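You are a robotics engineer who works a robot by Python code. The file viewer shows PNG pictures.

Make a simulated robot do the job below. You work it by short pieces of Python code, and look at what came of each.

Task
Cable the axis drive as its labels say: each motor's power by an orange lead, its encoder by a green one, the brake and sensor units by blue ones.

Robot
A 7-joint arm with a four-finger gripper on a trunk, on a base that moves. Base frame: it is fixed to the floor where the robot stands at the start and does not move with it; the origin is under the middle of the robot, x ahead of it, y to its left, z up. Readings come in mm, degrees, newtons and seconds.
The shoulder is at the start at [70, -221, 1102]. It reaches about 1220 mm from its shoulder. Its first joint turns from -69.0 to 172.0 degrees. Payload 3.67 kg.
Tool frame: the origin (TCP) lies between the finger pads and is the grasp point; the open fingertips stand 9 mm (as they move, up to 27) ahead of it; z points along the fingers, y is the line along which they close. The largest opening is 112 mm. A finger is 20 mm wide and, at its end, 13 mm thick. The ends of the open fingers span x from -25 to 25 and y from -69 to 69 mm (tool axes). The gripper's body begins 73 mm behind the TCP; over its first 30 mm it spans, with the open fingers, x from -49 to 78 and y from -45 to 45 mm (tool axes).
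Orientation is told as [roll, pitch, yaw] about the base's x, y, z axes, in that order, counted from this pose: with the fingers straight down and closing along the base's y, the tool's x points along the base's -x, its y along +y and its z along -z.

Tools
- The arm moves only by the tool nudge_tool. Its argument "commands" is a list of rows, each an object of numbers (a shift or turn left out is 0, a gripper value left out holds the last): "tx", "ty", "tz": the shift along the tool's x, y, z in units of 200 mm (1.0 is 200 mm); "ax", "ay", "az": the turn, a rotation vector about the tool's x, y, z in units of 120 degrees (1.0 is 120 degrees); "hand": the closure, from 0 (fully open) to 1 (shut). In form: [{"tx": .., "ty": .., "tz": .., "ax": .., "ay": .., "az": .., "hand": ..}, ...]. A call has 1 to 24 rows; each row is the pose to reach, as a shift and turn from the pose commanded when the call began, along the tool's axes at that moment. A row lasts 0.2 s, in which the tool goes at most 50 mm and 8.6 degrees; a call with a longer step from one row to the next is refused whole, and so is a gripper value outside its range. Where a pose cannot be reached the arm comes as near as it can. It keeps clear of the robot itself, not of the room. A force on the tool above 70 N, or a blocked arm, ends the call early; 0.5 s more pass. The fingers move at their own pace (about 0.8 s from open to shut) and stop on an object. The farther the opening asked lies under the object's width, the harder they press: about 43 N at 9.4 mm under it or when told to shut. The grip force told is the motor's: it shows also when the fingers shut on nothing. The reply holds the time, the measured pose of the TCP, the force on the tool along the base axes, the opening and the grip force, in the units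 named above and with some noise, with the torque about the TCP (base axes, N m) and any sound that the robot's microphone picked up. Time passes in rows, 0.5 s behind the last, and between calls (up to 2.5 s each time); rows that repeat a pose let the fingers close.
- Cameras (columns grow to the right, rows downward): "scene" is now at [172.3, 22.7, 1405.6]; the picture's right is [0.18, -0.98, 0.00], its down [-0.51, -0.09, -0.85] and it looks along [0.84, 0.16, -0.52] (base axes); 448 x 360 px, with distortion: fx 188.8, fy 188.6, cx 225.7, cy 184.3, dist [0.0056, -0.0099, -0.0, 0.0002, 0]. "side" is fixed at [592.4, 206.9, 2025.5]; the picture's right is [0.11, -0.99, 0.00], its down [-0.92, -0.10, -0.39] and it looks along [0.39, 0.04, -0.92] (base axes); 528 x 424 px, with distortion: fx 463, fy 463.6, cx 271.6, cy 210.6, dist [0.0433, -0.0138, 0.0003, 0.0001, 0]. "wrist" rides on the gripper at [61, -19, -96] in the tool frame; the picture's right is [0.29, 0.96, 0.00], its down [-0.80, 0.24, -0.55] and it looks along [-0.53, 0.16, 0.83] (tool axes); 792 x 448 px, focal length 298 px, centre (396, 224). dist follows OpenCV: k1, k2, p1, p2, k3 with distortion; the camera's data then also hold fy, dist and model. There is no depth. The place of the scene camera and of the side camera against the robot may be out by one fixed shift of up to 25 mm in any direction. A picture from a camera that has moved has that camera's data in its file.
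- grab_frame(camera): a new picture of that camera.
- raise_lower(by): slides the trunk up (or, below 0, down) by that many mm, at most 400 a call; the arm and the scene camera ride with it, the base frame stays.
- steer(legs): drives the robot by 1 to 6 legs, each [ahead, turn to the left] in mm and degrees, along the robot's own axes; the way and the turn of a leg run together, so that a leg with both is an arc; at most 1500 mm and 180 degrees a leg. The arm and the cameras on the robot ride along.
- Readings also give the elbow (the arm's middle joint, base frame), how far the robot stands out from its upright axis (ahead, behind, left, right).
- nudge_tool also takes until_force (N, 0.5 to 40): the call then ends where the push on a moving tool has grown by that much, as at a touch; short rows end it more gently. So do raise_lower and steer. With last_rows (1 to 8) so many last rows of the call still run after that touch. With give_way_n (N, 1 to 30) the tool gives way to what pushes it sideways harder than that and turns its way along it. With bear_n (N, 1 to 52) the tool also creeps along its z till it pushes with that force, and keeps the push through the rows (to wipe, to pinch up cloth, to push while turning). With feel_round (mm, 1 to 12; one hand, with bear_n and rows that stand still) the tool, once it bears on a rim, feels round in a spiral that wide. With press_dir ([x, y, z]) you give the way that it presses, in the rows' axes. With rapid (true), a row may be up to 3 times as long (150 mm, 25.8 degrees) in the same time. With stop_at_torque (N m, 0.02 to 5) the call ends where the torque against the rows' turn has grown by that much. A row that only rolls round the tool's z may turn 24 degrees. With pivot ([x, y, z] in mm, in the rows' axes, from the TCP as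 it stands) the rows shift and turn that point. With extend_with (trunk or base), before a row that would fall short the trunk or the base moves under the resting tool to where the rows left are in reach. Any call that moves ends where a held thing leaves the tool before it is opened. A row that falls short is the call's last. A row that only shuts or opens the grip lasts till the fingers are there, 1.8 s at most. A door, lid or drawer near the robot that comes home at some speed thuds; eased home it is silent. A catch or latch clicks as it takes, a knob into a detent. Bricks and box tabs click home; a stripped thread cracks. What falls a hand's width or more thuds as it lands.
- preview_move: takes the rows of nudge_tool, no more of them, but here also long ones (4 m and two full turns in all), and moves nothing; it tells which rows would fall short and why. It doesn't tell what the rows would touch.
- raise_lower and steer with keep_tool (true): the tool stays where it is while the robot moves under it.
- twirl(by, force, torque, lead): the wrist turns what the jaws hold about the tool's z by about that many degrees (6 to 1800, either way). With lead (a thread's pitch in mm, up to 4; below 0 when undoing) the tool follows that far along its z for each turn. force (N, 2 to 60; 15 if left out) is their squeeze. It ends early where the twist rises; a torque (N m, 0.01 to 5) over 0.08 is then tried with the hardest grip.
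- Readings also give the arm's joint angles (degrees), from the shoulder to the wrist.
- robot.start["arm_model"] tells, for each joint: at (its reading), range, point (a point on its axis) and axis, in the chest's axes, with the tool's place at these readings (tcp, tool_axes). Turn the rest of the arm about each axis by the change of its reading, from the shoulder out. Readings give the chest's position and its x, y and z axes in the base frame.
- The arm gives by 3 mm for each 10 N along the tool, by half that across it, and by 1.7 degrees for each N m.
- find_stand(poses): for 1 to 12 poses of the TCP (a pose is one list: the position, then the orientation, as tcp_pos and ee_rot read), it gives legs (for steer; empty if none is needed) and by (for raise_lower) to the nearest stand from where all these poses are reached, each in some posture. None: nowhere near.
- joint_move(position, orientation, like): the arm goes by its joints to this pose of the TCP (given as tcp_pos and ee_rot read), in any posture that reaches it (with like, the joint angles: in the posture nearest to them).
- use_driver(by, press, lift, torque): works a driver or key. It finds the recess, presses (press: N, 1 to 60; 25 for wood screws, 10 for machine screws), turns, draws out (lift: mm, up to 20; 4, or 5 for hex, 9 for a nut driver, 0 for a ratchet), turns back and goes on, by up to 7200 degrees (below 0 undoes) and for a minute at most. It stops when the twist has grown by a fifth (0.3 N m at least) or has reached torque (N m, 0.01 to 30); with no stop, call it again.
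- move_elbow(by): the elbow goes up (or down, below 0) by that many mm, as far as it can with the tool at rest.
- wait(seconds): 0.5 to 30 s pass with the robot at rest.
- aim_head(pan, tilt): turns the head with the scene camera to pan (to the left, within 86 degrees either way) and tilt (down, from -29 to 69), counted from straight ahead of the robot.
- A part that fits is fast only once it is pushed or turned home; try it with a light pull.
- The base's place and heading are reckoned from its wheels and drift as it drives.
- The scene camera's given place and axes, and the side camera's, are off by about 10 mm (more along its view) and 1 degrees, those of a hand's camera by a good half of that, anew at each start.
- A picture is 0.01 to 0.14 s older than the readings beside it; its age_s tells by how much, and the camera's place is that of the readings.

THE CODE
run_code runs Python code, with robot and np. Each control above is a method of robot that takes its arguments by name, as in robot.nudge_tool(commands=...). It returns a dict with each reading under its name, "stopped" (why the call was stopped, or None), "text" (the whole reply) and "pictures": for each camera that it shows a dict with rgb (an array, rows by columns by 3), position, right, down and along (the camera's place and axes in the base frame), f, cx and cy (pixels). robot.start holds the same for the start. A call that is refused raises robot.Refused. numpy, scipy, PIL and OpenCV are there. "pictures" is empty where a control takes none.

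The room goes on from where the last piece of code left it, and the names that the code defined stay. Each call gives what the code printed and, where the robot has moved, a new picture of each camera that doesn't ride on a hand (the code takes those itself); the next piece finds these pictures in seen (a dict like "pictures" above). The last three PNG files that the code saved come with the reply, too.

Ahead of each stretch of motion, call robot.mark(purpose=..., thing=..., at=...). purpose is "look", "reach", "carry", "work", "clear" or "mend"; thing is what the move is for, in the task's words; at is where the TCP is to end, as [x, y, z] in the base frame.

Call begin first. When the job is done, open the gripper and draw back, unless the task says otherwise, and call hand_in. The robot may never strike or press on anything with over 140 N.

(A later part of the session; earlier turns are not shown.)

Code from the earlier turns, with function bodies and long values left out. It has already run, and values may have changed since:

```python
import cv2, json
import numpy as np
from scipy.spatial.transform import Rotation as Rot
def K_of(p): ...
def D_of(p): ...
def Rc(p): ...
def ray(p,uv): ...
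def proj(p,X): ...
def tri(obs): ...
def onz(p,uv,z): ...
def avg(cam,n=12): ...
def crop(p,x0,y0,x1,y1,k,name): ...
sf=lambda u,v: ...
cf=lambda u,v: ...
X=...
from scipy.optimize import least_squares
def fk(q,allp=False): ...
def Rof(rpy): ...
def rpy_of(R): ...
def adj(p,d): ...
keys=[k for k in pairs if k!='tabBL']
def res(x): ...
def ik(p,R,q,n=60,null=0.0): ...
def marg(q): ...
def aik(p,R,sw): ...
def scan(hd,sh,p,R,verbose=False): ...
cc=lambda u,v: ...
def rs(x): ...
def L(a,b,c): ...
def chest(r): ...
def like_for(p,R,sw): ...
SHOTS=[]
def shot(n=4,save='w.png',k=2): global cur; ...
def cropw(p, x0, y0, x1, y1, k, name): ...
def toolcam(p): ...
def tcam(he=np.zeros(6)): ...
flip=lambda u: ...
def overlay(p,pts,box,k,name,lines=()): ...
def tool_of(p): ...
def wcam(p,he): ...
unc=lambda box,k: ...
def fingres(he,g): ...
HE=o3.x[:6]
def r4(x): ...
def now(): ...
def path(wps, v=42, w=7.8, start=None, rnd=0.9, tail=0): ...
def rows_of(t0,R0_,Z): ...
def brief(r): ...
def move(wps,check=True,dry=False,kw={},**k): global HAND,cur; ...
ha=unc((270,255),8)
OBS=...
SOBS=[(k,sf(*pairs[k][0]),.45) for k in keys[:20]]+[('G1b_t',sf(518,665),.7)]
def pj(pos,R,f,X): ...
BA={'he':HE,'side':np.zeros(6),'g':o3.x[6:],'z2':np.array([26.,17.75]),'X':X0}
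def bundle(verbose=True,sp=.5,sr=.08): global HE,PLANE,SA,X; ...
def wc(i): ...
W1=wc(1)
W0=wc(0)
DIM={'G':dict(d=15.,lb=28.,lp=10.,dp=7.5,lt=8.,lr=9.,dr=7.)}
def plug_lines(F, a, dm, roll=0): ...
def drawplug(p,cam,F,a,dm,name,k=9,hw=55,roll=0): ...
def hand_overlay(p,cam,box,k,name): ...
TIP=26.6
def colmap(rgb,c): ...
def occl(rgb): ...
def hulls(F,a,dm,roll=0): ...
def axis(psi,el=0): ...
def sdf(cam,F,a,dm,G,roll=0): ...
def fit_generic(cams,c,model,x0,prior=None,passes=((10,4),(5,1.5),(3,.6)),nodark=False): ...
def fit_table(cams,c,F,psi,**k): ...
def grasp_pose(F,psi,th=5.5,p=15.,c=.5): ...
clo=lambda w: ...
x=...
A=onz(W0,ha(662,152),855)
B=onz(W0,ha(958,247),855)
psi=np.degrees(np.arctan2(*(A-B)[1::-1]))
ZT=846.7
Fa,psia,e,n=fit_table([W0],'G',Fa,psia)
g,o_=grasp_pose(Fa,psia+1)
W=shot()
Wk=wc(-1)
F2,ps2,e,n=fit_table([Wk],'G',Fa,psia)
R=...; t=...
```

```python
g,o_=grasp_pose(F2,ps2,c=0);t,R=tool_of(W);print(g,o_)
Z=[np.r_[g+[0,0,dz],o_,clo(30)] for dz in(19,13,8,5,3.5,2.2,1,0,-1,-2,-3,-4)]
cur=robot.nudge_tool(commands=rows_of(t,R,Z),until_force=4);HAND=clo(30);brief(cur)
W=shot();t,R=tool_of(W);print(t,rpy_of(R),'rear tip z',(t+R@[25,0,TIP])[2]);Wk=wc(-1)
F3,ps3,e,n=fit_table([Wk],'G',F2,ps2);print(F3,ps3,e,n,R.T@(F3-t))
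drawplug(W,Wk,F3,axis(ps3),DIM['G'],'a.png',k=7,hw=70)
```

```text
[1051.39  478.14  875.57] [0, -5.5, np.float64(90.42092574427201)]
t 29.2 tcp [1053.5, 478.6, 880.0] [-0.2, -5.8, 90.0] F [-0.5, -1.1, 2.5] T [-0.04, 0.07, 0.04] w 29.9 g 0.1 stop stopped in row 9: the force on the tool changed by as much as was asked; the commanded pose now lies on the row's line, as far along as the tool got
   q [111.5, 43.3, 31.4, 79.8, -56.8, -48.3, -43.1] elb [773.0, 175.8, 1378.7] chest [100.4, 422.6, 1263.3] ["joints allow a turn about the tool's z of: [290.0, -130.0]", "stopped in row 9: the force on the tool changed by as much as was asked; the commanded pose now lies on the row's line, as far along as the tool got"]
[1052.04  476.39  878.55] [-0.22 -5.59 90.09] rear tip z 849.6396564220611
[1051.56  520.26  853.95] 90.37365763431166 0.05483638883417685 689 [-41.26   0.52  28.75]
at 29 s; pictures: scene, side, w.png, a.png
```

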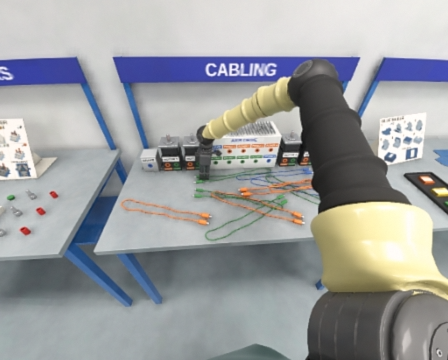

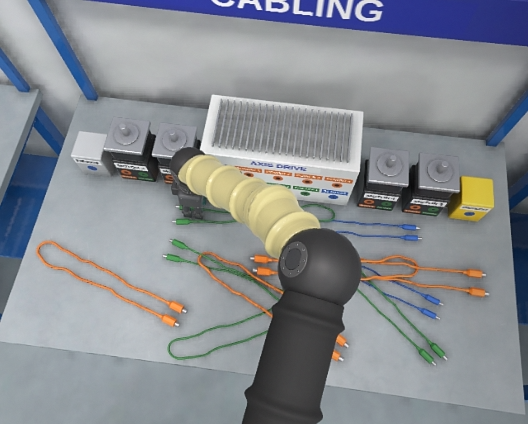

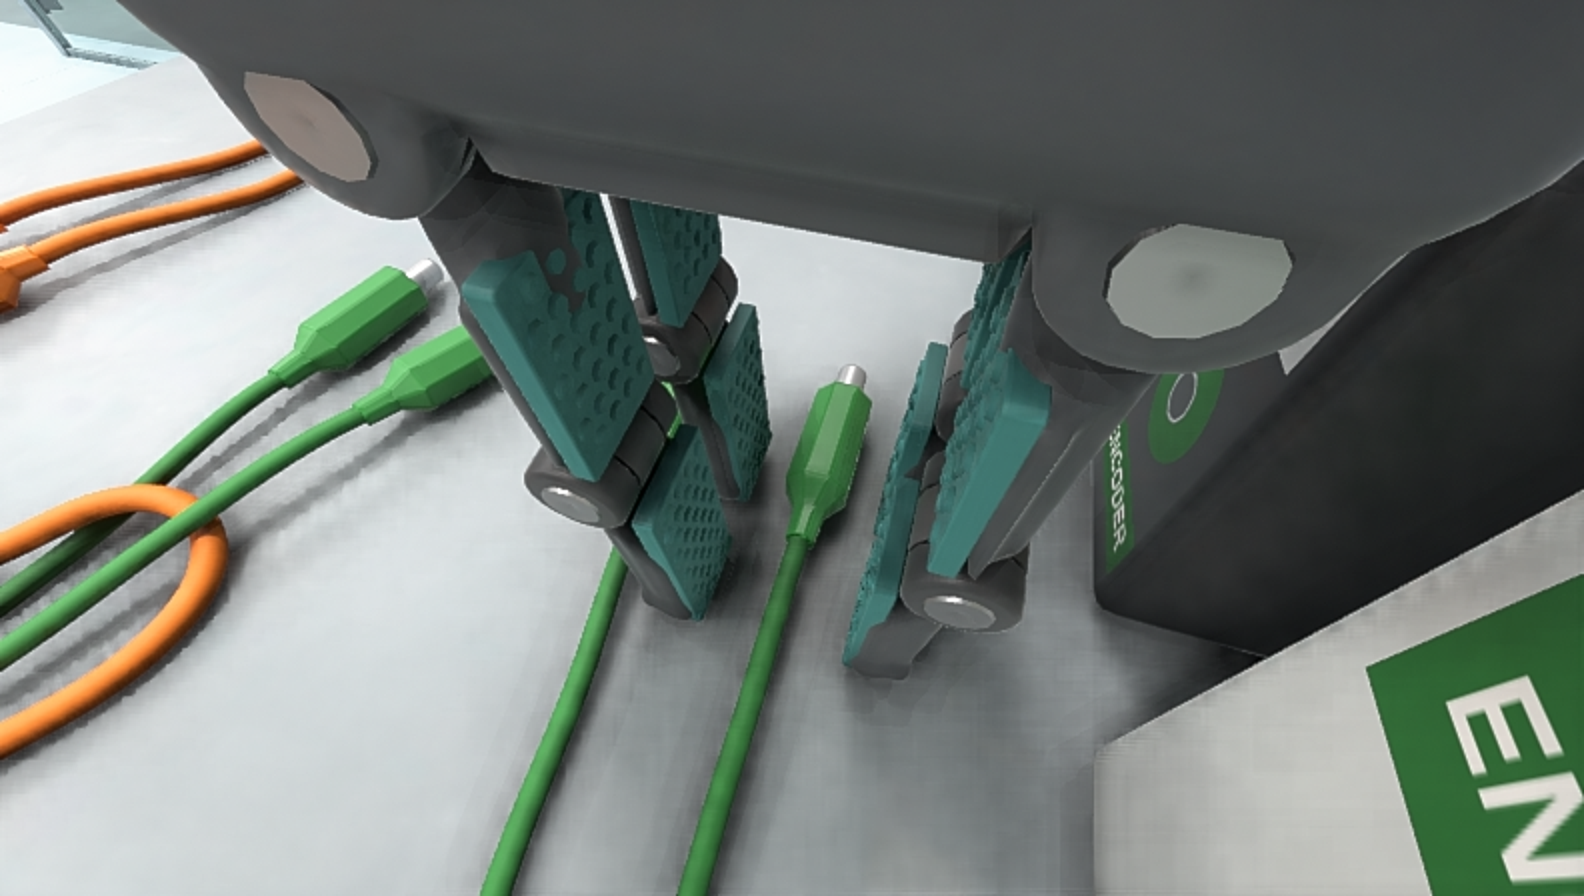

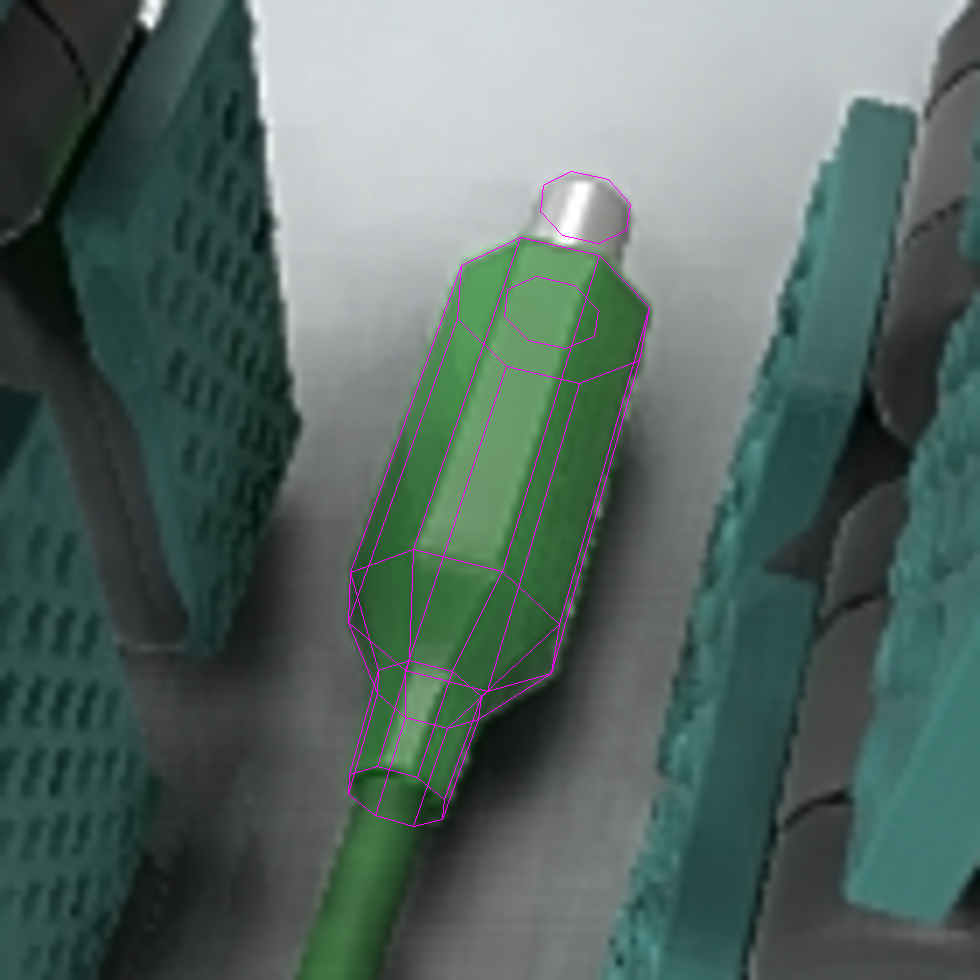

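```python
from scipy.ndimage import map_coordinates
SCOL={k:('B' if k in('brakeU','sens','d00','d14') else 'O' if (k.endswith('_p') or k.startswith('d0')) else 'G') for k in keys[:20]}
RR={'G':14.5,'O':14.5,'B':14.5}
def ringmap(rgb,c):
    I=rgb.astype(float);R_,G_,B_=I[...,0],I[...,1],I[...,2]
    return {'G':G_-(R_+B_)/2-np.abs(R_-B_)*.5,'O':R_-B_,'B':B_-(R_+G_)/2}[c]
def ring(cam,k,C=None,search=5.,free=False,dbg=None):
    C=np.array(X[k] if C is None else C,float);c=SCOL[k];M=ringmap(cam['rgb'],c);teal,dark=occl(cam['rgb']);r0=RR[c]
    ey=np.array([PLANE[1],1,0.]);ey/=np.linalg.norm(ey);ez=np.array([0,0,1.])
    if (C-cam['position'])@cam['along']<20:return None
    cen=np.zeros(2)
    for sr in(search,2.5):
        th=np.radians(np.arange(0,360,4));rr=np.arange(r0-sr-2,r0+sr+2.01,.1);E=[]
        for a_ in th:
            dv=np.array([np.cos(a_),np.sin(a_)]);q=cen+np.outer(rr,dv);u=proj(cam,C+np.outer(q[:,0],ey)+np.outer(q[:,1],ez))
            if u.min()<1 or u[:,0].max()>790 or u[:,1].max()>446:continue
            v=map_coordinates(M,[u[:,1],u[:,0]],order=1);tl=map_coordinates(teal*1.,[u[:,1],u[:,0]],order=1)
            ppm=np.linalg.norm(u[-1]-u[0])/(rr[-1]-rr[0]);h=int(np.clip(18/ppm,8,20))
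            dd=v[:-2*h]-v[2*h:];i=np.argmax(dd)+h;hi,lo=v[i-h],v[i+h]
            if hi<25 or lo>.3*hi or tl[i-h:i+h].max()>.5:continue
            seg=v[i-h:i+h+1];j=np.where(seg<(hi+lo)/2)[0][0];E.append(cen+dv*(rr[i-h+j-1]+.1*(seg[j-1]-(hi+lo)/2)/(seg[j-1]-seg[j])))
        if len(E)<15:return None
        E=np.array(E);best=None;rg=np.random.default_rng(0)
        for it in range(200):
            P3=E[rg.choice(len(E),3,replace=False)];A_=np.c_[2*P3,np.ones(3)]
            if abs(np.linalg.det(A_))<20:continue
            s=np.linalg.solve(A_,(P3**2).sum(1));rad=np.sqrt(s[2]+s[:2]@s[:2])
            if abs(rad-r0)>(2.5 if free else .8):continue
            inl=abs(np.linalg.norm(E-s[:2],axis=1)-rad)<.3
            if best is None or inl.sum()>best[0].sum():best=(inl,s[:2],rad)
        if best is None or best[0].sum()<15:return None
        I_=E[best[0]];o=least_squares(lambda x:np.r_[np.linalg.norm(I_-x[:2],axis=1)-x[2],(x[2]-r0)*(0 if free else 1.)],np.r_[best[1],best[2]]);cen=o.x[:2]
    P=C+cen[0]*ey+cen[1]*ez
    return dict(P=P,uv=proj(cam,P),r=o.x[2],n=len(I_),rms=np.sqrt((o.fun**2).mean()),pts=proj(cam,C+np.outer(I_[:,0],ey)+np.outer(I_[:,1],ez)))
for i in range(4):
    for k in keys[:20]:
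        z=ring(wc(i),k,free=True)
        if z:print(i,k,z['P']-X[k],round(z['r'],2),z['n'],round(z['rms'],2),[z['uv']-o[2] for o in OBS if o[:2]==(i,k)])
```

```text
0 brakeU [-0.   -0.47 -0.15] 12.1 51 0.14 [array([-0.07,  0.11])]
0 mA_p [0.   0.07 0.17] 13.81 40 0.17 [array([0.09, 0.41])]
0 mA_e [ 0.    0.22 -0.27] 13.21 69 0.15 [array([0.09, 0.01])]
0 mB_p [-0.   -0.18 -0.71] 13.43 70 0.18 [array([ 0.28, -0.12])]
0 mB_e [ 0.    0.04 -0.52] 13.09 81 0.13 [array([ 0.12, -0.17])]
0 d00 [-0.   -0.06 -0.52] 12.43 90 0.1 [array([ 0.1 , -0.02])]
0 d01 [-0.   -0.32 -0.65] 12.49 90 0.08 [array([ 0.37, -0.11])]
0 d10 [ 0.    0.   -0.54] 12.4 76 0.15 [array([0.26, 0.06])]
0 d11 [-0.   -0.29 -0.59] 12.41 85 0.13 [array([ 0.01, -0.03])]
0 d12 [-0.01 -1.21 -0.74] 12.95 27 0.1 [array([-1.09, -0.52])]
0 mC_p [-0.03 -3.84 -0.1 ] 15.47 16 0.06 []
1 mB_p [-0.   -0.06  0.06] 13.24 83 0.14 [array([ 0.26, -0.56])]
1 mB_e [-0.   -0.04  0.31] 13.1 88 0.11 [array([-0.12, -0.18])]
2 mB_e [ 0.04  4.62 -4.41] 13.57 73 0.11 []
3 mB_e [ 0.02  2.89 -2.05] 13.45 55 0.09 []
at 29 s; pictures: none, as the robot has not moved
```

```python
RR={'G':13.,'O':13.,'B':12.8}
def add_rings(i,ks=None,search=5.,minn=30):
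    global OBS
    out={}
    for k in (ks or keys[:20]):
        z=ring(wc(i),k,free=True,search=search)
        if z and z['n']>=minn and abs(z['r']-13)<.9:
            OBS=[o for o in OBS if o[:2]!=(i%len(SHOTS),k)]+[(i%len(SHOTS),k,z['uv'],.3 if z['n']>60 else .7)];out[k]=z
    return out
for i in range(4):add_rings(i)
def add_plug(i,name,c,F,psi):
    global OBS
    cam=wc(i);F_,ps,e,n=fit_table([cam],c,F,psi,passes=((5,1.5),(3,.6)));i%=len(SHOTS)
    OBS=[o for o in OBS if not(o[0]==i and o[1].startswith(name))]+[(i,name+'_F',proj(cam,F_),.4),(i,name+'_R',proj(cam,F_-axis(ps)*30),.4)]
for i in(0,2,3):add_plug(i,'G1a','G',F3,ps3)
for i in(0,1):add_plug(i,'G1b','G',[1010.2,520.4],97)
SOBS=[s for s in SOBS if not s[0].startswith('G1')]
for i in(2,3):
    for nm,u in (('G2a_r',{2:(402,470),3:(362,414)}[i]),('G2b_r',{2:(327,434),3:(279,380)}[i])):OBS.append((i,nm,unc((0,0),2)(*u),1.2))
bundle(sp=.9,sr=.15)
```

```text
cost 13.2 n 103 he [-5.2   4.11 -2.53 -0.32  0.69  0.23] sd [0.66 0.52 1.01 0.19 0.2  0.11] 
side [  4.3   14.76 -26.74  -0.31   0.25   0.93] g [24.71  5.28 56.1   9.   26.42 17.9 ] plane 1114.2161064123852 yaw -0.49 pitch 73.54335562678574
G1a_F [1052.    519.37  855.13] [0.63 1.01 1.47]
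G1a_R [1052.16  489.63  855.16] [0.61 0.87 1.48]
G1b_F [1009.17  520.05  855.31] [0.69 0.95 1.44]
G1b_R [1012.74  490.48  855.3 ] [0.66 0.85 1.44]
G2a_r [939.27 476.62 858.37] [0.81 0.72 1.18]
G2b_r [906.23 481.96 855.26] [0.87 0.72 1.17]
L_LL [1117.02  571.19  914.91] [1.15 1.75 1.69]
L_LR [1115.69  486.03  916.21] [1.33 1.33 1.97]
L_UR [1115.37  485.76  942.82] [1.42 1.37 1.75]
brakeU [1118.62  762.62  892.99] [1.53 2.53 1.81]
d00 [1115.56  412.01  965.43] [1.24 0.94 1.45]
d01 [1114.87  338.43  965.43] [1.46 0.93 1.46]
d02 [1114.22  264.91  965.43] [1.77 1.12 1.46]
d03 [1113.63  191.37  965.43] [2.09 1.43 1.46]
d04 [1112.97  117.82  965.43] [2.43 1.79 1.46]
d10 [1115.5   412.01  895.71] [1.25 0.95 1.69]
d11 [1114.86  338.44  895.71] [1.47 0.94 1.69]
d12 [1114.39  264.96  895.71] [1.74 1.12 1.7 ]
d13 [1113.66  191.37  895.71] [2.1  1.43 1.7 ]
d14 [1113.04  117.83  895.71] [2.44 1.79 1.7 ]
mA_e [1117.3   624.94  892.7 ] [1.08 1.65 1.52]
mA_p [1117.6   670.78  892.68] [1.21 1.91 1.52]
mB_e [1116.29  505.56  892.7 ] [0.92 1.13 1.51]
mB_p [1116.76  551.4   892.69] [0.93 1.36 1.52]
mC_e [1111.82  -21.49  892.69] [3.09 2.86 1.52]
mC_p [1112.19   24.34  892.69] [2.87 2.71 1.52]
mD_e [1110.78 -140.11  892.69] [3.67 3.75 1.52]
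mD_p [1111.13  -94.27  892.69] [3.45 3.6  1.52]
sens [1109.98 -230.85  892.98] [4.12 4.72 1.86]
0 0.14 0.4 [ 0.09  0.09  0.31 -0.03 -0.06  0.04]
1 0.13 0.37 [-1.18 -0.03 -0.29 -0.01  0.04  0.04]
2 0.06 0.15 [ 0.71 -0.34  0.02  0.01  0.01 -0.04]
3 0.24 0.54 [ 0.23  0.26 -0.   -0.01  0.01 -0.04]
side 0.17 0.66
at 29 s; pictures: none, as the robot has not moved
```

```python
ZT=848.
cur=robot.nudge_tool(commands=[dict(hand=1.)]);HAND=1.;brief(cur)
Wa=shot(1,save=None);cropw(Wa,340,140,500,340,6,'a.png')
ta,Ra=tool_of(Wa);F4,ps4,e,n=fit_table([wc(-1)],'G',F3,ps3);print(F4,ps4,e,n,Ra.T@(F4-ta))
```

```text
t 29.7 tcp [1053.0, 478.5, 879.6] [-0.1, -5.8, 90.1] F [-0.5, 0.0, -0.1] T [-0.01, -0.03, 0.01] w 14.8 g 42.6 stop None
   q [111.5, 43.3, 31.4, 79.9, -56.8, -48.3, -43.1] elb [773.0, 175.8, 1378.7] chest [100.6, 422.5, 1263.2] ['mean force: [-0.23, 0.25, 0.8]', "joints allow a turn about the tool's z of: [290.0, -130.0]"]
[1051.33  519.04  855.25] 90.48507040963578 0.09200457579794243 399 [-40.3    0.07  26.99]
at 30 s; pictures: scene, side, a.png
```

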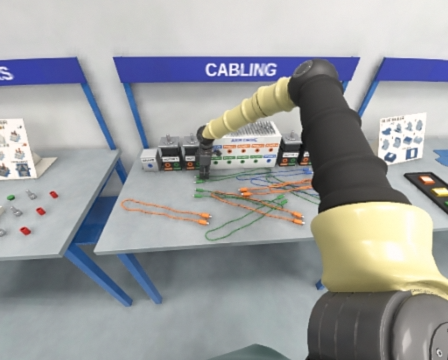

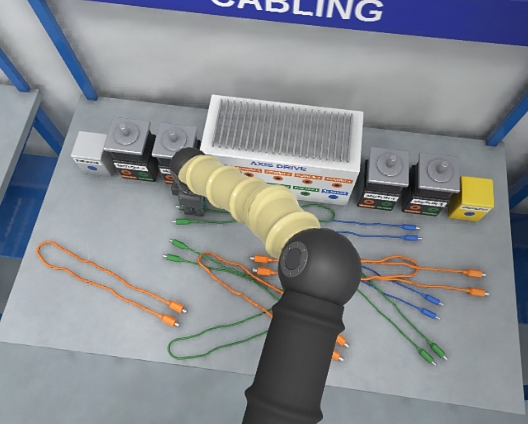

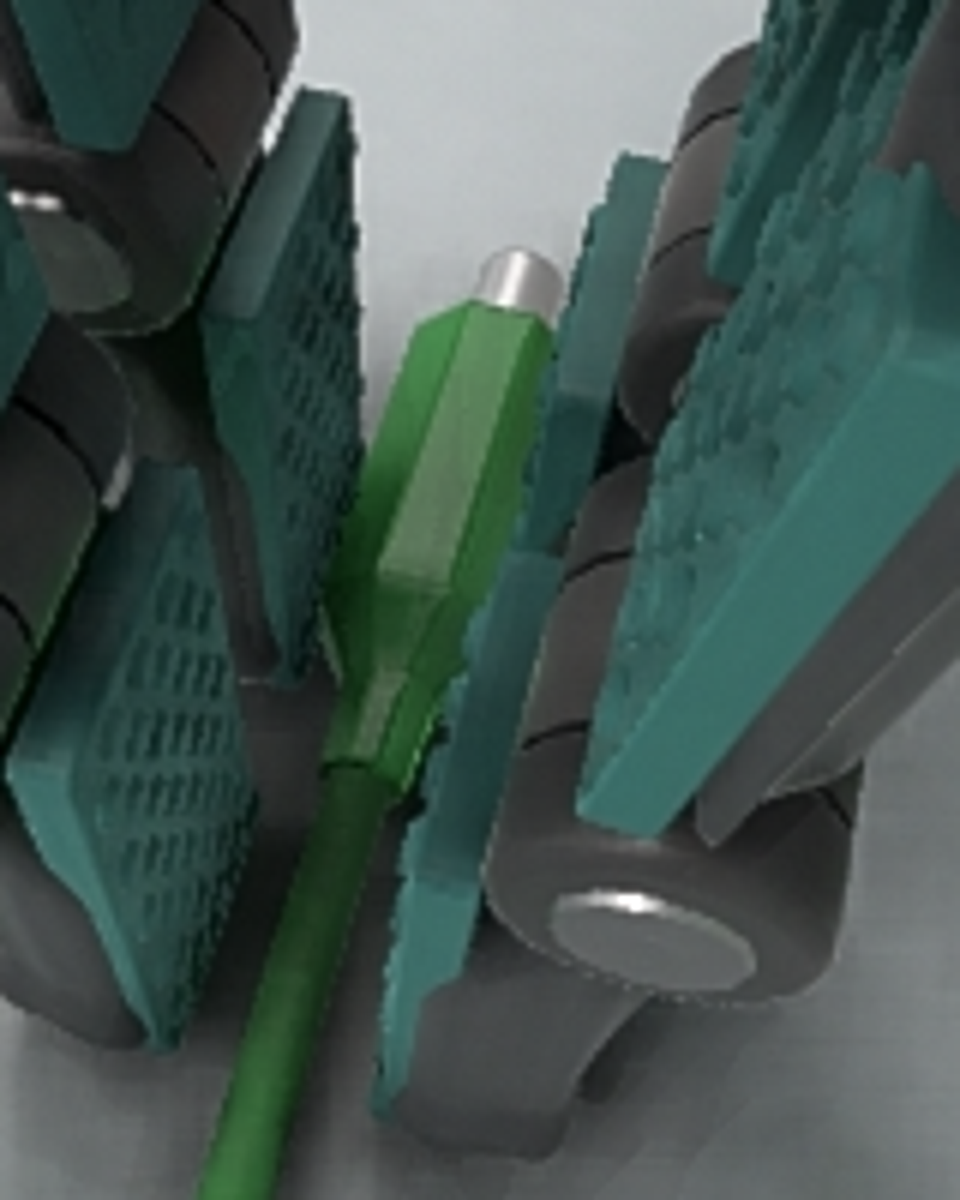

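```python
Ft=Ra.T@(F4-ta);at=Ra.T@axis(ps4)
def sock_yaw(): return -np.degrees(PLANE[1])
def ins_pose(k,gap,Ft,at,dm):
    th=np.degrees(np.arctan2(at[2],-at[0]));dy=np.degrees(np.arcsin(at[1]))
    o_=[0,-th,sock_yaw()-dy];return X[k]-axis(sock_yaw())*(dm['lp']+gap)-Rof(o_)@Ft,o_
p,o_=ins_pose('d10',14,Ft,at,DIM['G']);print(Ft,at,p,o_)
robot.mark(purpose='carry',thing='green lead, first plug to ENCODER 1',at=[float(v) for v in ins_pose('d10',-12,Ft,at,DIM['G'])[0]])
move([(ta+[-8,0,40],[0,-5.6,85],1),([1015,425,925],[0,o_[1],10],1),(p+[-20,0,0],o_,1),(p,o_,1)],v=25,w=7.5)
def fit_hand(p,c,Ft,at):
    cam=dict(tcam(HE),rgb=p['rgb']);dm=DIM[c]
    # work in a frame with z up so that the octagon's flats stay upright
    Q=np.diag([-1.,1,-1]);cam={**cam,**{a:Q@cam[a] for a in('position','right','down','along')}};F0=Q@Ft;a0=Q@at
    x0=np.r_[F0,np.degrees(np.arctan2(a0[1],a0[0])),np.degrees(np.arcsin(a0[2]))]
    x,e,n=fit_generic([cam],c,lambda x:(x[:3],axis(x[3],x[4]),dm,0),x0,prior=lambda x:(x-x0)*[.15,.3,.3,.1,.1],passes=((5,1.5),(3,.6)))
    return Q@x[:3],Q@axis(x[3],x[4]),e,n
W=shot(1);t,R=tool_of(W);print(t,rpy_of(R))
print(fit_hand(Wa,'G',Ft,at),fit_hand(W,'G',Ft,at))
cropw(W,340,110,500,310,6,'a.png')
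print({k:(z['P']-X[k],z['r'],z['n']) for k,z in add_rings(-1).items()})
```

```text
[-40.3    0.07  26.99] [-1.    0.01  0.1 ] [1046.77  412.82  918.64] [0, np.float64(-5.598342367549154), np.float64(-0.8865557888805033)]
t 33.2 tcp [1048.2, 412.8, 920.0] [0.3, -5.6, -0.9] F [0.1, 0.3, 0.3] T [-0.02, -0.01, -0.01] w 15.3 g 43.1 stop None
   q [125.0, 34.5, 7.5, 87.5, -45.7, -37.1, 43.8] elb [747.1, 218.1, 1481.8] chest [100.6, 422.8, 1263.6] ["joints allow a turn about the tool's z of: [200.0, -230.0]"]
[1048.03  414.55  919.14] [ 0.32 -5.43 -0.82]
(array([-38.91,  -0.18,  25.7 ]), array([-0.99,  0.01,  0.15]), np.float64(0.08218457585193331), 384) (array([-42.72,   0.36,  29.66]), array([-1.  ,  0.  ,  0.08]), np.float64(0.0928616743440494), 423)
{'mA_p': (array([0.  , 0.4 , 0.91]), np.float64(13.153613719761998), 80), 'mA_e': (array([0.01, 0.77, 0.66]), np.float64(13.001231517535777), 89), 'mB_p': (array([0.01, 0.93, 0.42]), np.float64(13.134530233989452), 54), 'd10': (array([0.01, 1.08, 0.4 ]), np.float64(12.556659341939095), 51), 'd11': (array([0.01, 0.84, 0.29]), np.float64(12.67187709351813), 48), 'd12': (array([ 0.  ,  0.33, -0.01]), np.float64(12.749587944098057), 90)}
at 33 s; pictures: scene, side, w.png, a.png
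```

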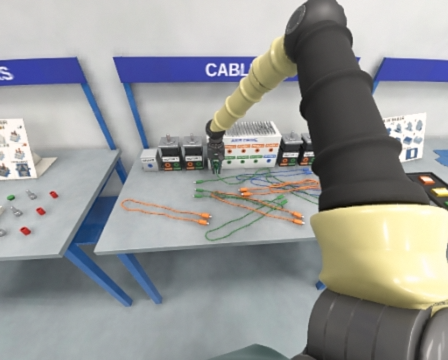

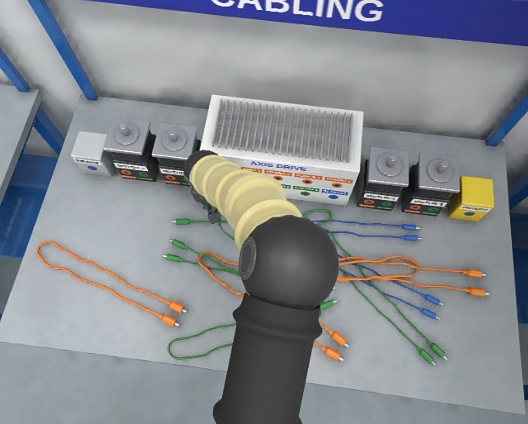

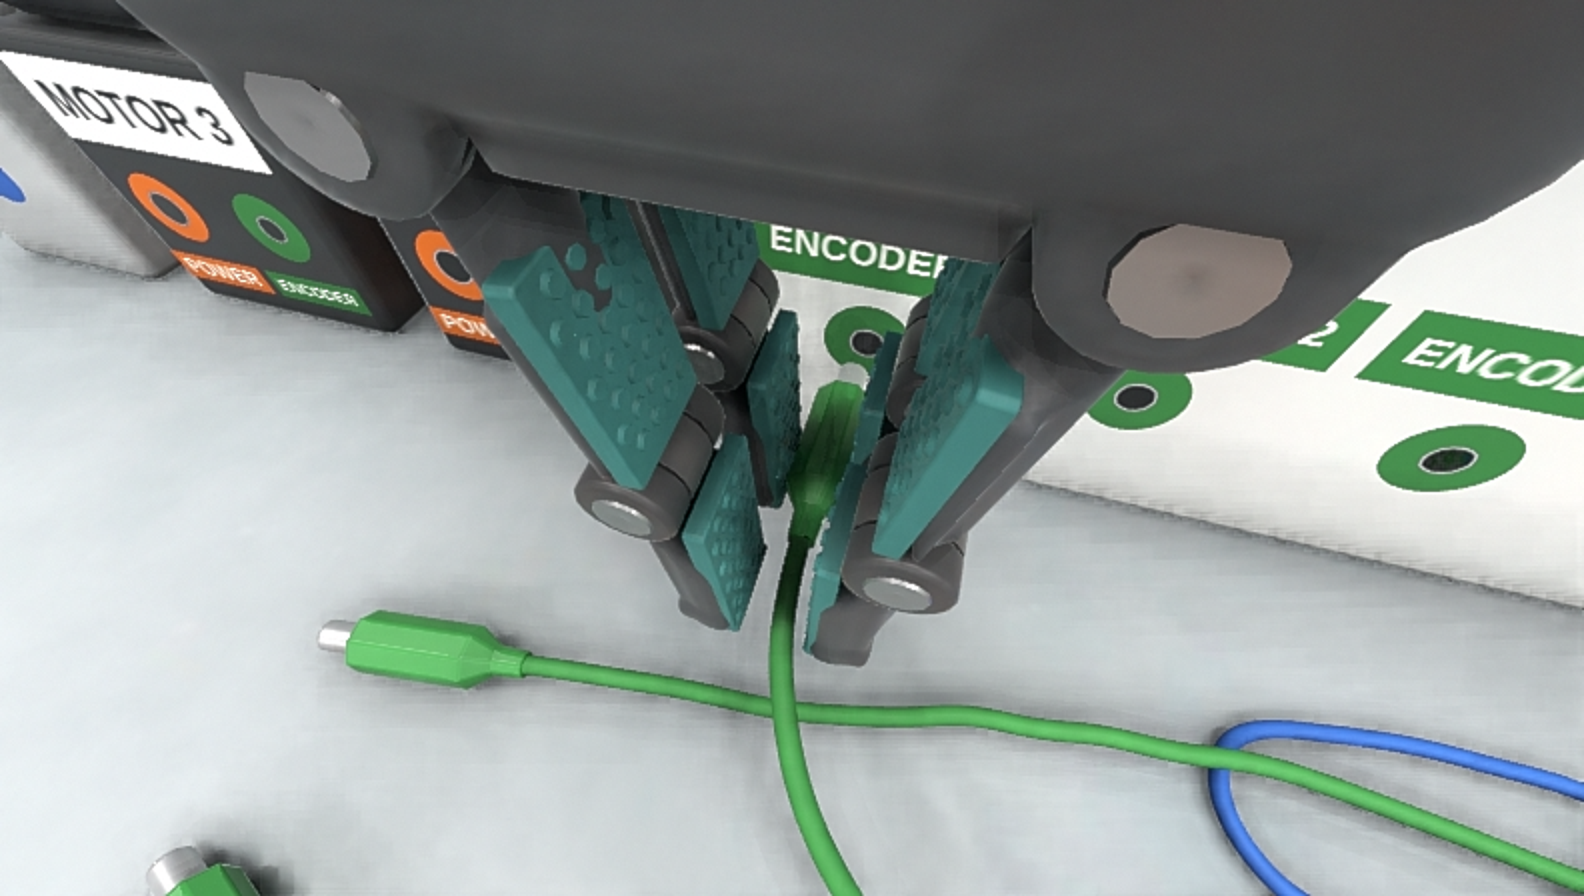

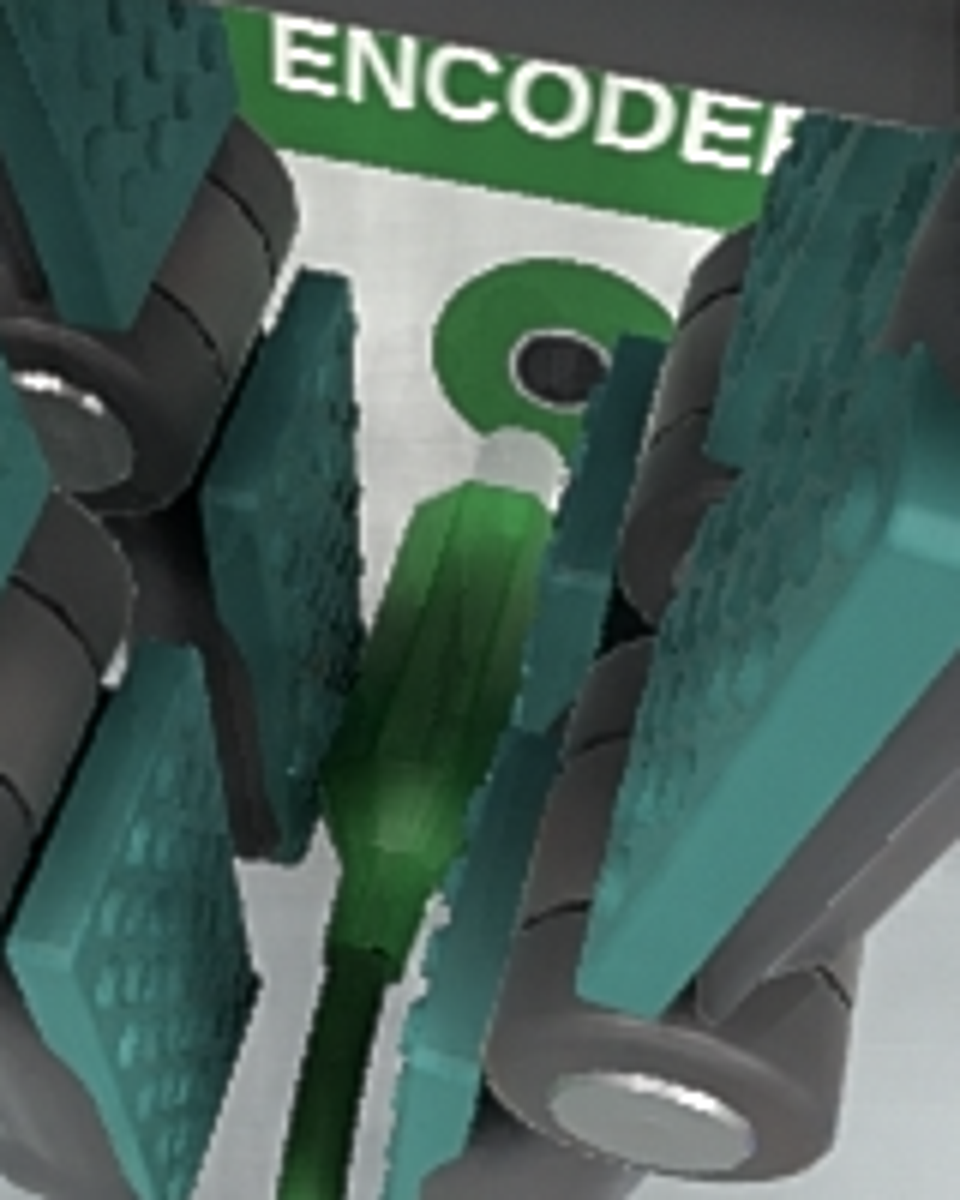

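```python
bundle(verbose=False,sp=.9,sr=.15)
def refined(i):
    i%=len(SHOTS);t,R=tool_of(SHOTS[i]);D=BA['D'].get(i,np.zeros(6));return t+D[:3],Rot.from_rotvec(np.radians(D[3:])).as_matrix()@R
t,R=refined(-1);print(BA['D'][len(SHOTS)-1],X['d10'])
tip=t+R@(Ft+at*12);n_=axis(sock_yaw());err=X['d10']-tip;gap=err@n_;lat=err-gap*n_;print('gap',gap,'lat',lat,'axis',R@at)
def tool_rows(ds,hand=None):
    return [dict(tx=float(d[0]/200),ty=float(d[1]/200),tz=float(d[2]/200),**({} if hand is None else dict(hand=hand))) for d in ds]
ds=[R.T@(lat+n_*s) for s in np.r_[gap-8,gap-4,np.arange(gap-2,gap+15,1.6)]]
robot.mark(purpose='work',thing='green plug into ENCODER 1',at=[float(v) for v in t+err+n_*12])
cur=robot.nudge_tool(commands=tool_rows(ds),until_force=6);brief(cur)
W=shot(1);t,R=tool_of(W);print(t,rpy_of(R),'tip-socket',t+R@(Ft+at*12)-X['d10']);cropw(W,340,110,500,310,6,'a.png')
```

```text
cost 13.8 n 115 he [-5.26  4.16 -2.34 -0.31  0.68  0.23] sd [0.61 0.39 0.95 0.14 0.19 0.09] 
side [  4.61  15.49 -27.21  -0.28   0.28   0.85] g [24.68  5.28 56.01  9.02 26.41 17.87] plane 1113.7099719733733 yaw -0.59 pitch 73.48806471261622
[-0.01 -0.64 -0.27 -0.03  0.01  0.02] [1115.23  412.32  895.96]
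gap 12.55488923004425 lat [-0.01 -1.    0.2 ] axis [ 1.   -0.01 -0.  ]
t 35.9 tcp [1067.1, 412.5, 920.6] [0.4, -5.7, -0.9] F [-1.9, 2.0, 0.4] T [0.03, -0.04, 0.04] w 14.7 g 43.1 stop stopped in row 11: the force on the tool changed by as much as was asked; the commanded pose now lies on the row's line, as far along as the tool got
   q [123.5, 34.9, 8.7, 84.2, -44.8, -38.6, 41.6] elb [751.6, 218.5, 1473.8] chest [100.3, 422.6, 1263.6] ["joints allow a turn about the tool's z of: [200.0, -220.0]", "stopped in row 11: the force on the tool changed by as much as was asked; the commanded pose now lies on the row's line, as far along as the tool got"]
[1067.1   412.34  919.91] [ 0.37 -5.56 -0.73] tip-socket [ 6.59 -0.33  0.98]
at 36 s; pictures: scene, side, w.png, a.png
```

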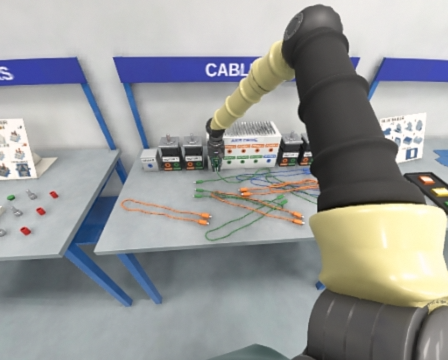

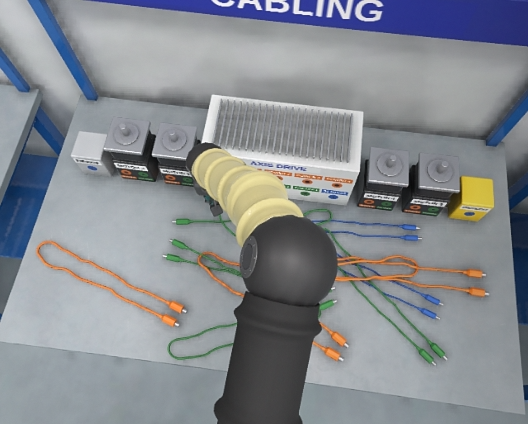

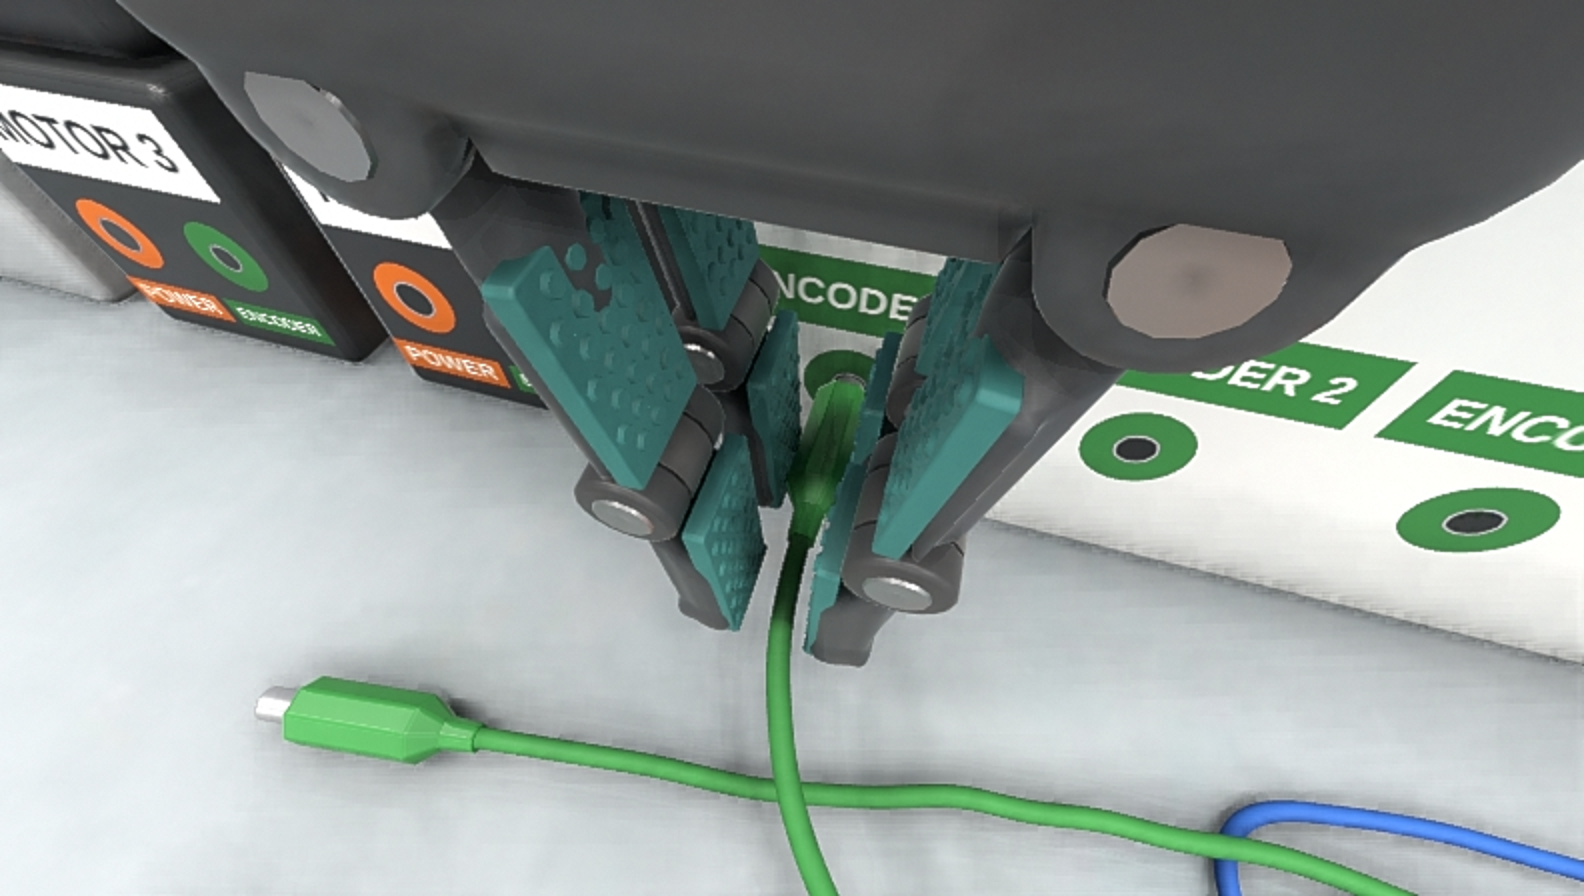

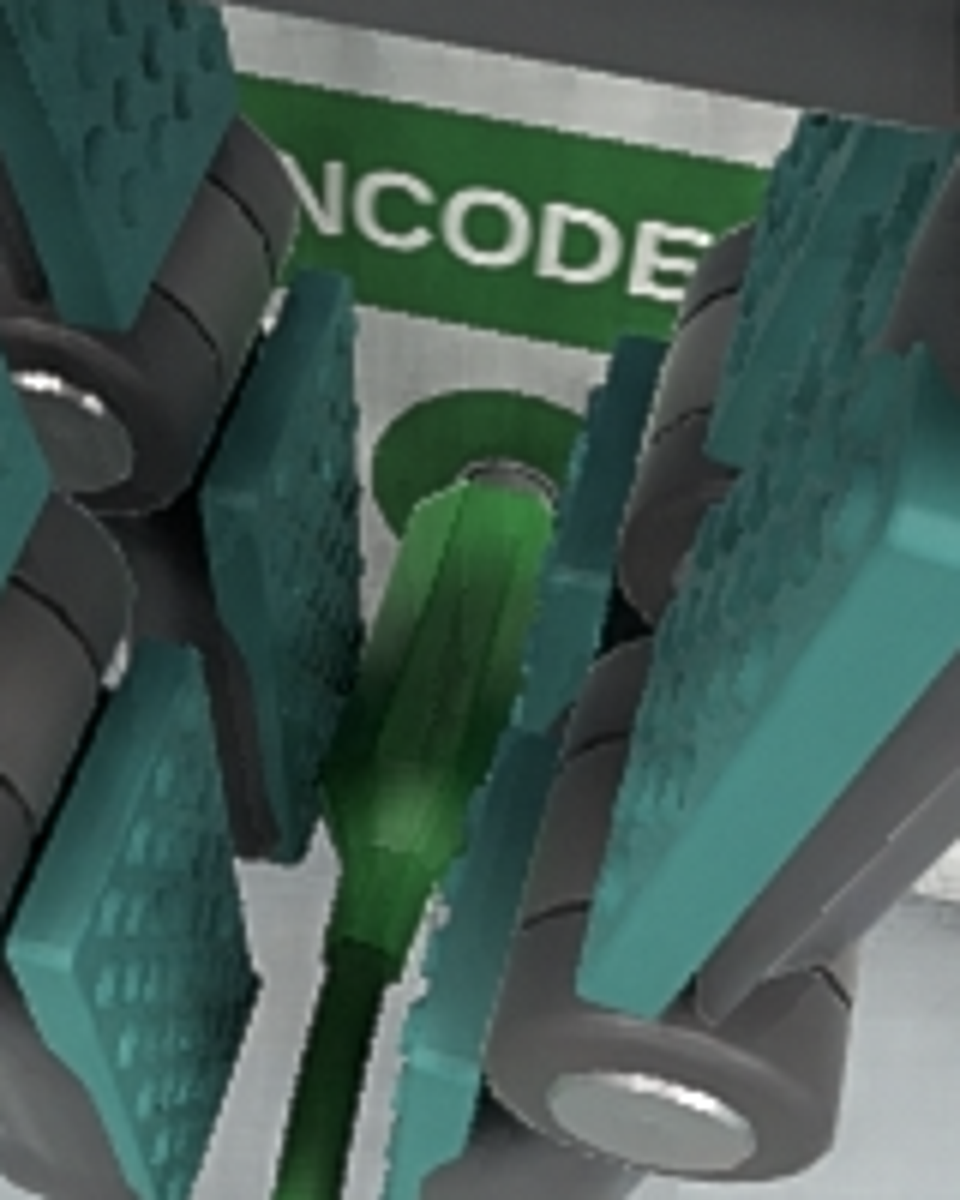

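```python
ds=[R.T@(n_*s+[0,0.3,0]) for s in np.arange(1.2,12.1,1.2)]
cur=robot.nudge_tool(commands=tool_rows(ds),until_force=25);brief(cur)
W=shot(1);t,R=tool_of(W);print(t,rpy_of(R),'tip-socket',t+R@(Ft+at*12)-X['d10']);cropw(W,340,110,500,310,6,'a.png')
```

```text
t 38.1 tcp [1074.0, 412.3, 920.1] [0.3, -5.0, -0.8] F [-18.7, 0.2, 0.9] T [0.01, 0.25, 0.04] w 14.7 g 43.2 stop None
   q [122.4, 35.1, 9.6, 82.2, -43.7, -40.4, 40.1] elb [752.7, 220.9, 1463.7] chest [99.5, 422.8, 1262.2] ["joints allow a turn about the tool's z of: [200.0, -220.0]", 'heard: snap']
[1072.    413.26  920.15] [ 0.21 -4.73 -0.75] tip-socket [11.15  0.48  0.43]
at 38 s; pictures: scene, side, w.png, a.png
```

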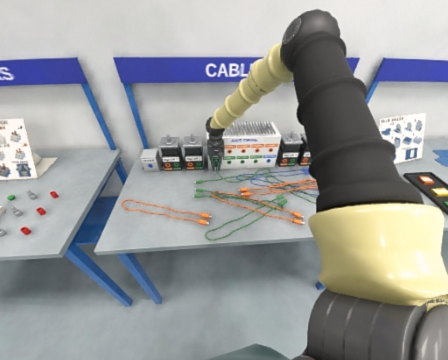

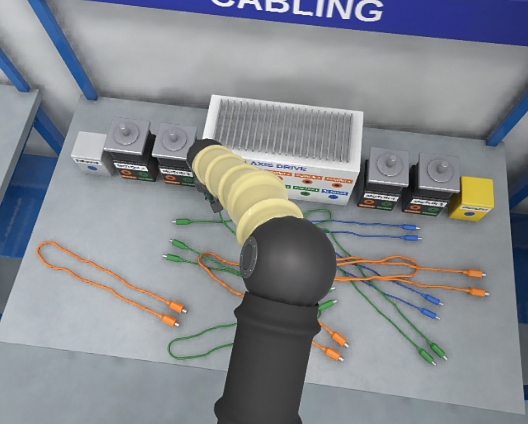

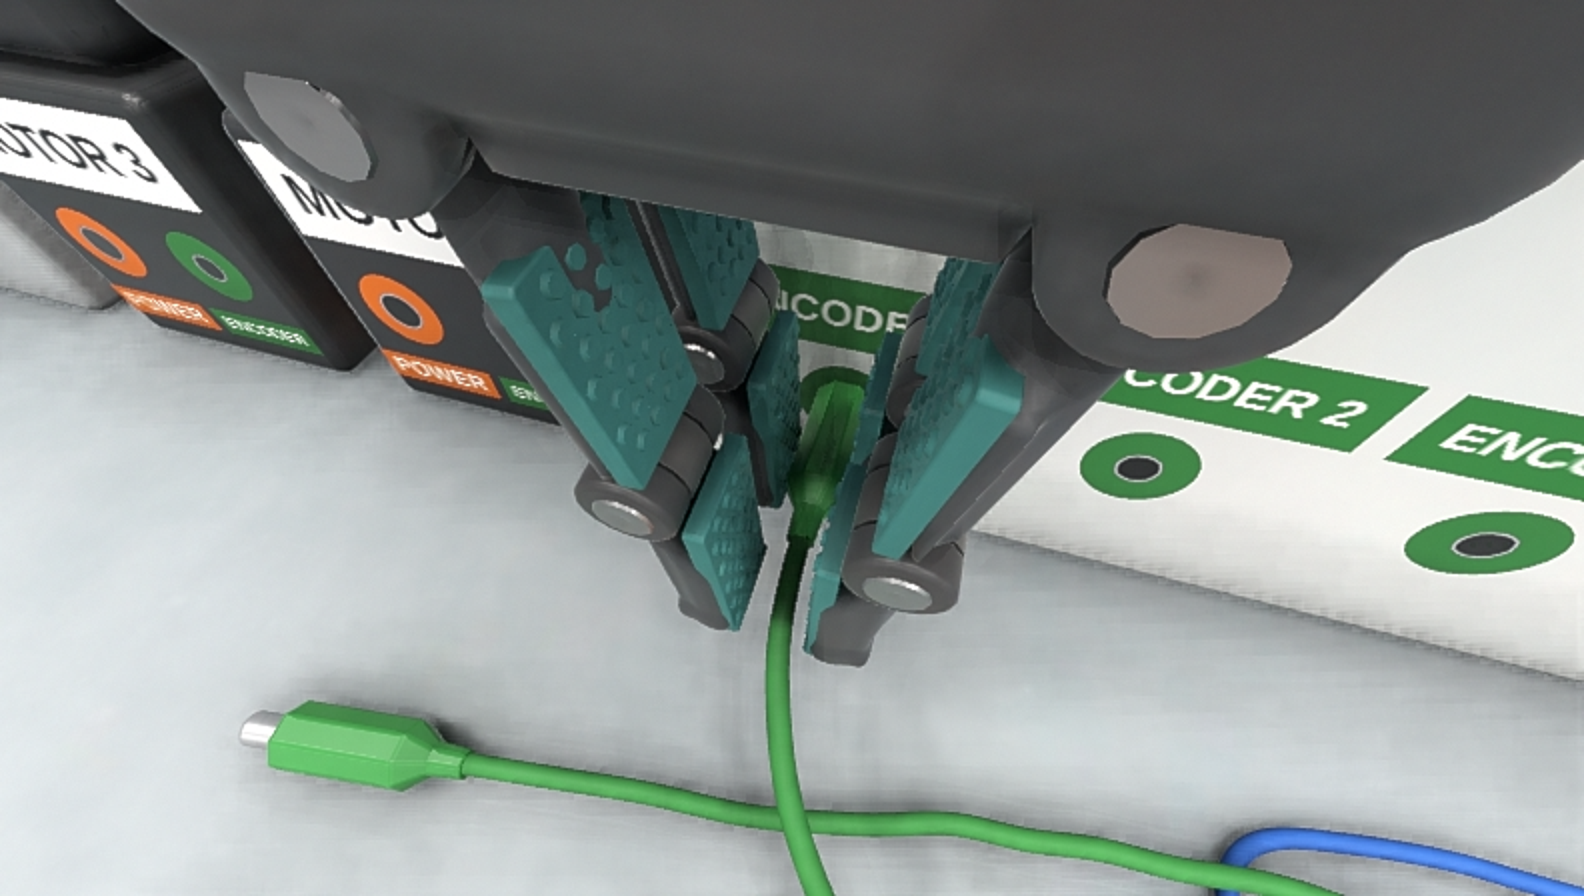

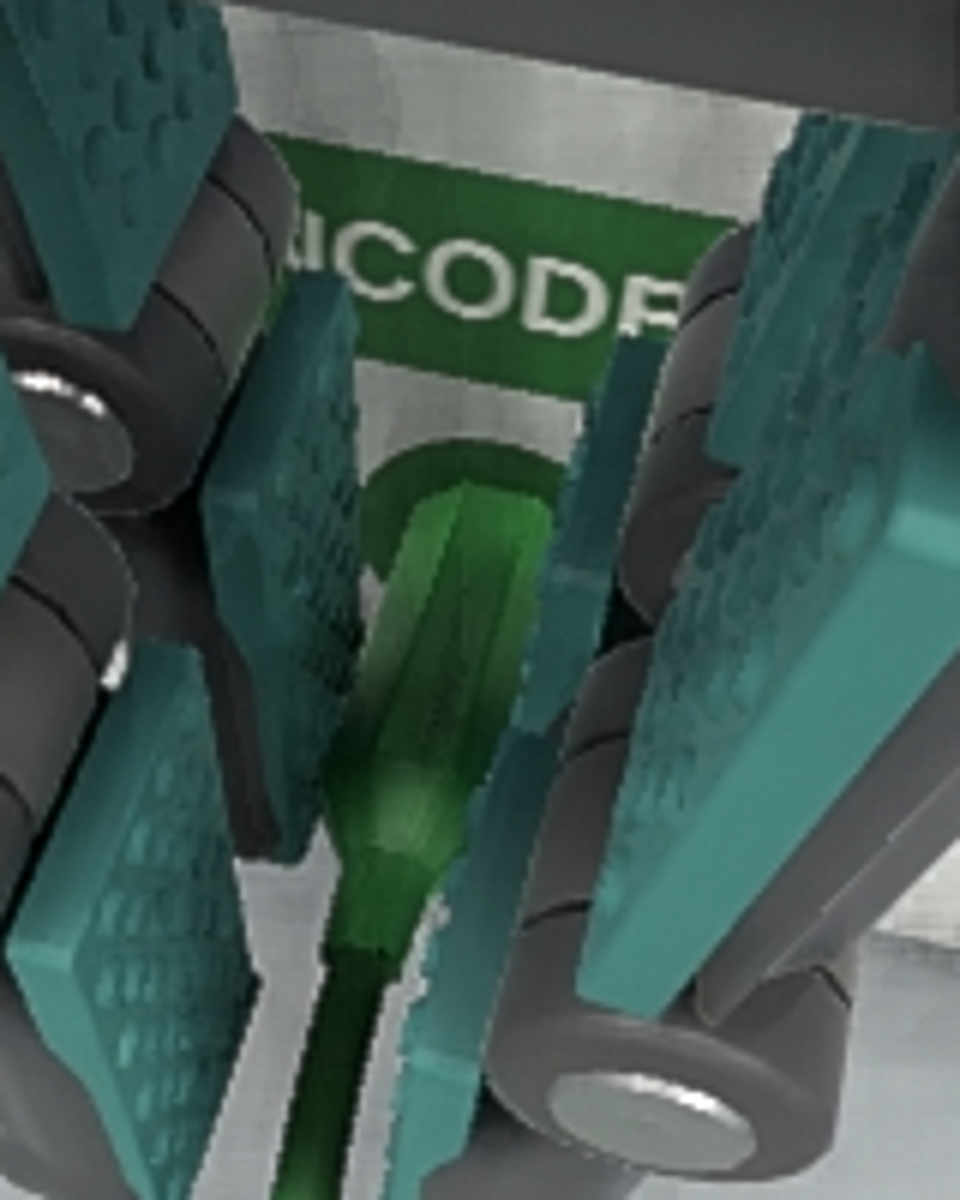

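```python
ds=[R.T@(-n_*s) for s in (4,6.5,7.4,7.4)]
cur=robot.nudge_tool(commands=tool_rows(ds));brief(cur)
W=shot(1);t,R=tool_of(W);print(t,rpy_of(R),'tip-socket',t+R@(Ft+at*12)-X['d10']);cropw(W,340,110,500,310,6,'a.png')
```

```text
t 39.0 tcp [1072.9, 413.1, 920.1] [0.4, -5.9, -0.9] F [2.3, -0.6, 2.0] T [-0.01, -0.1, -0.04] w 14.7 g 42.9 stop None
   q [123.1, 34.7, 8.8, 83.3, -44.3, -38.9, 41.2] elb [751.7, 223.2, 1469.2] chest [101.2, 423.9, 1262.6] ["joints allow a turn about the tool's z of: [200.0, -220.0]"]
[1073.66  413.15  919.71] [ 0.31 -5.75 -0.95] tip-socket [13.22  0.22  0.96]
at 39 s; pictures: scene, side, w.png, a.png
```

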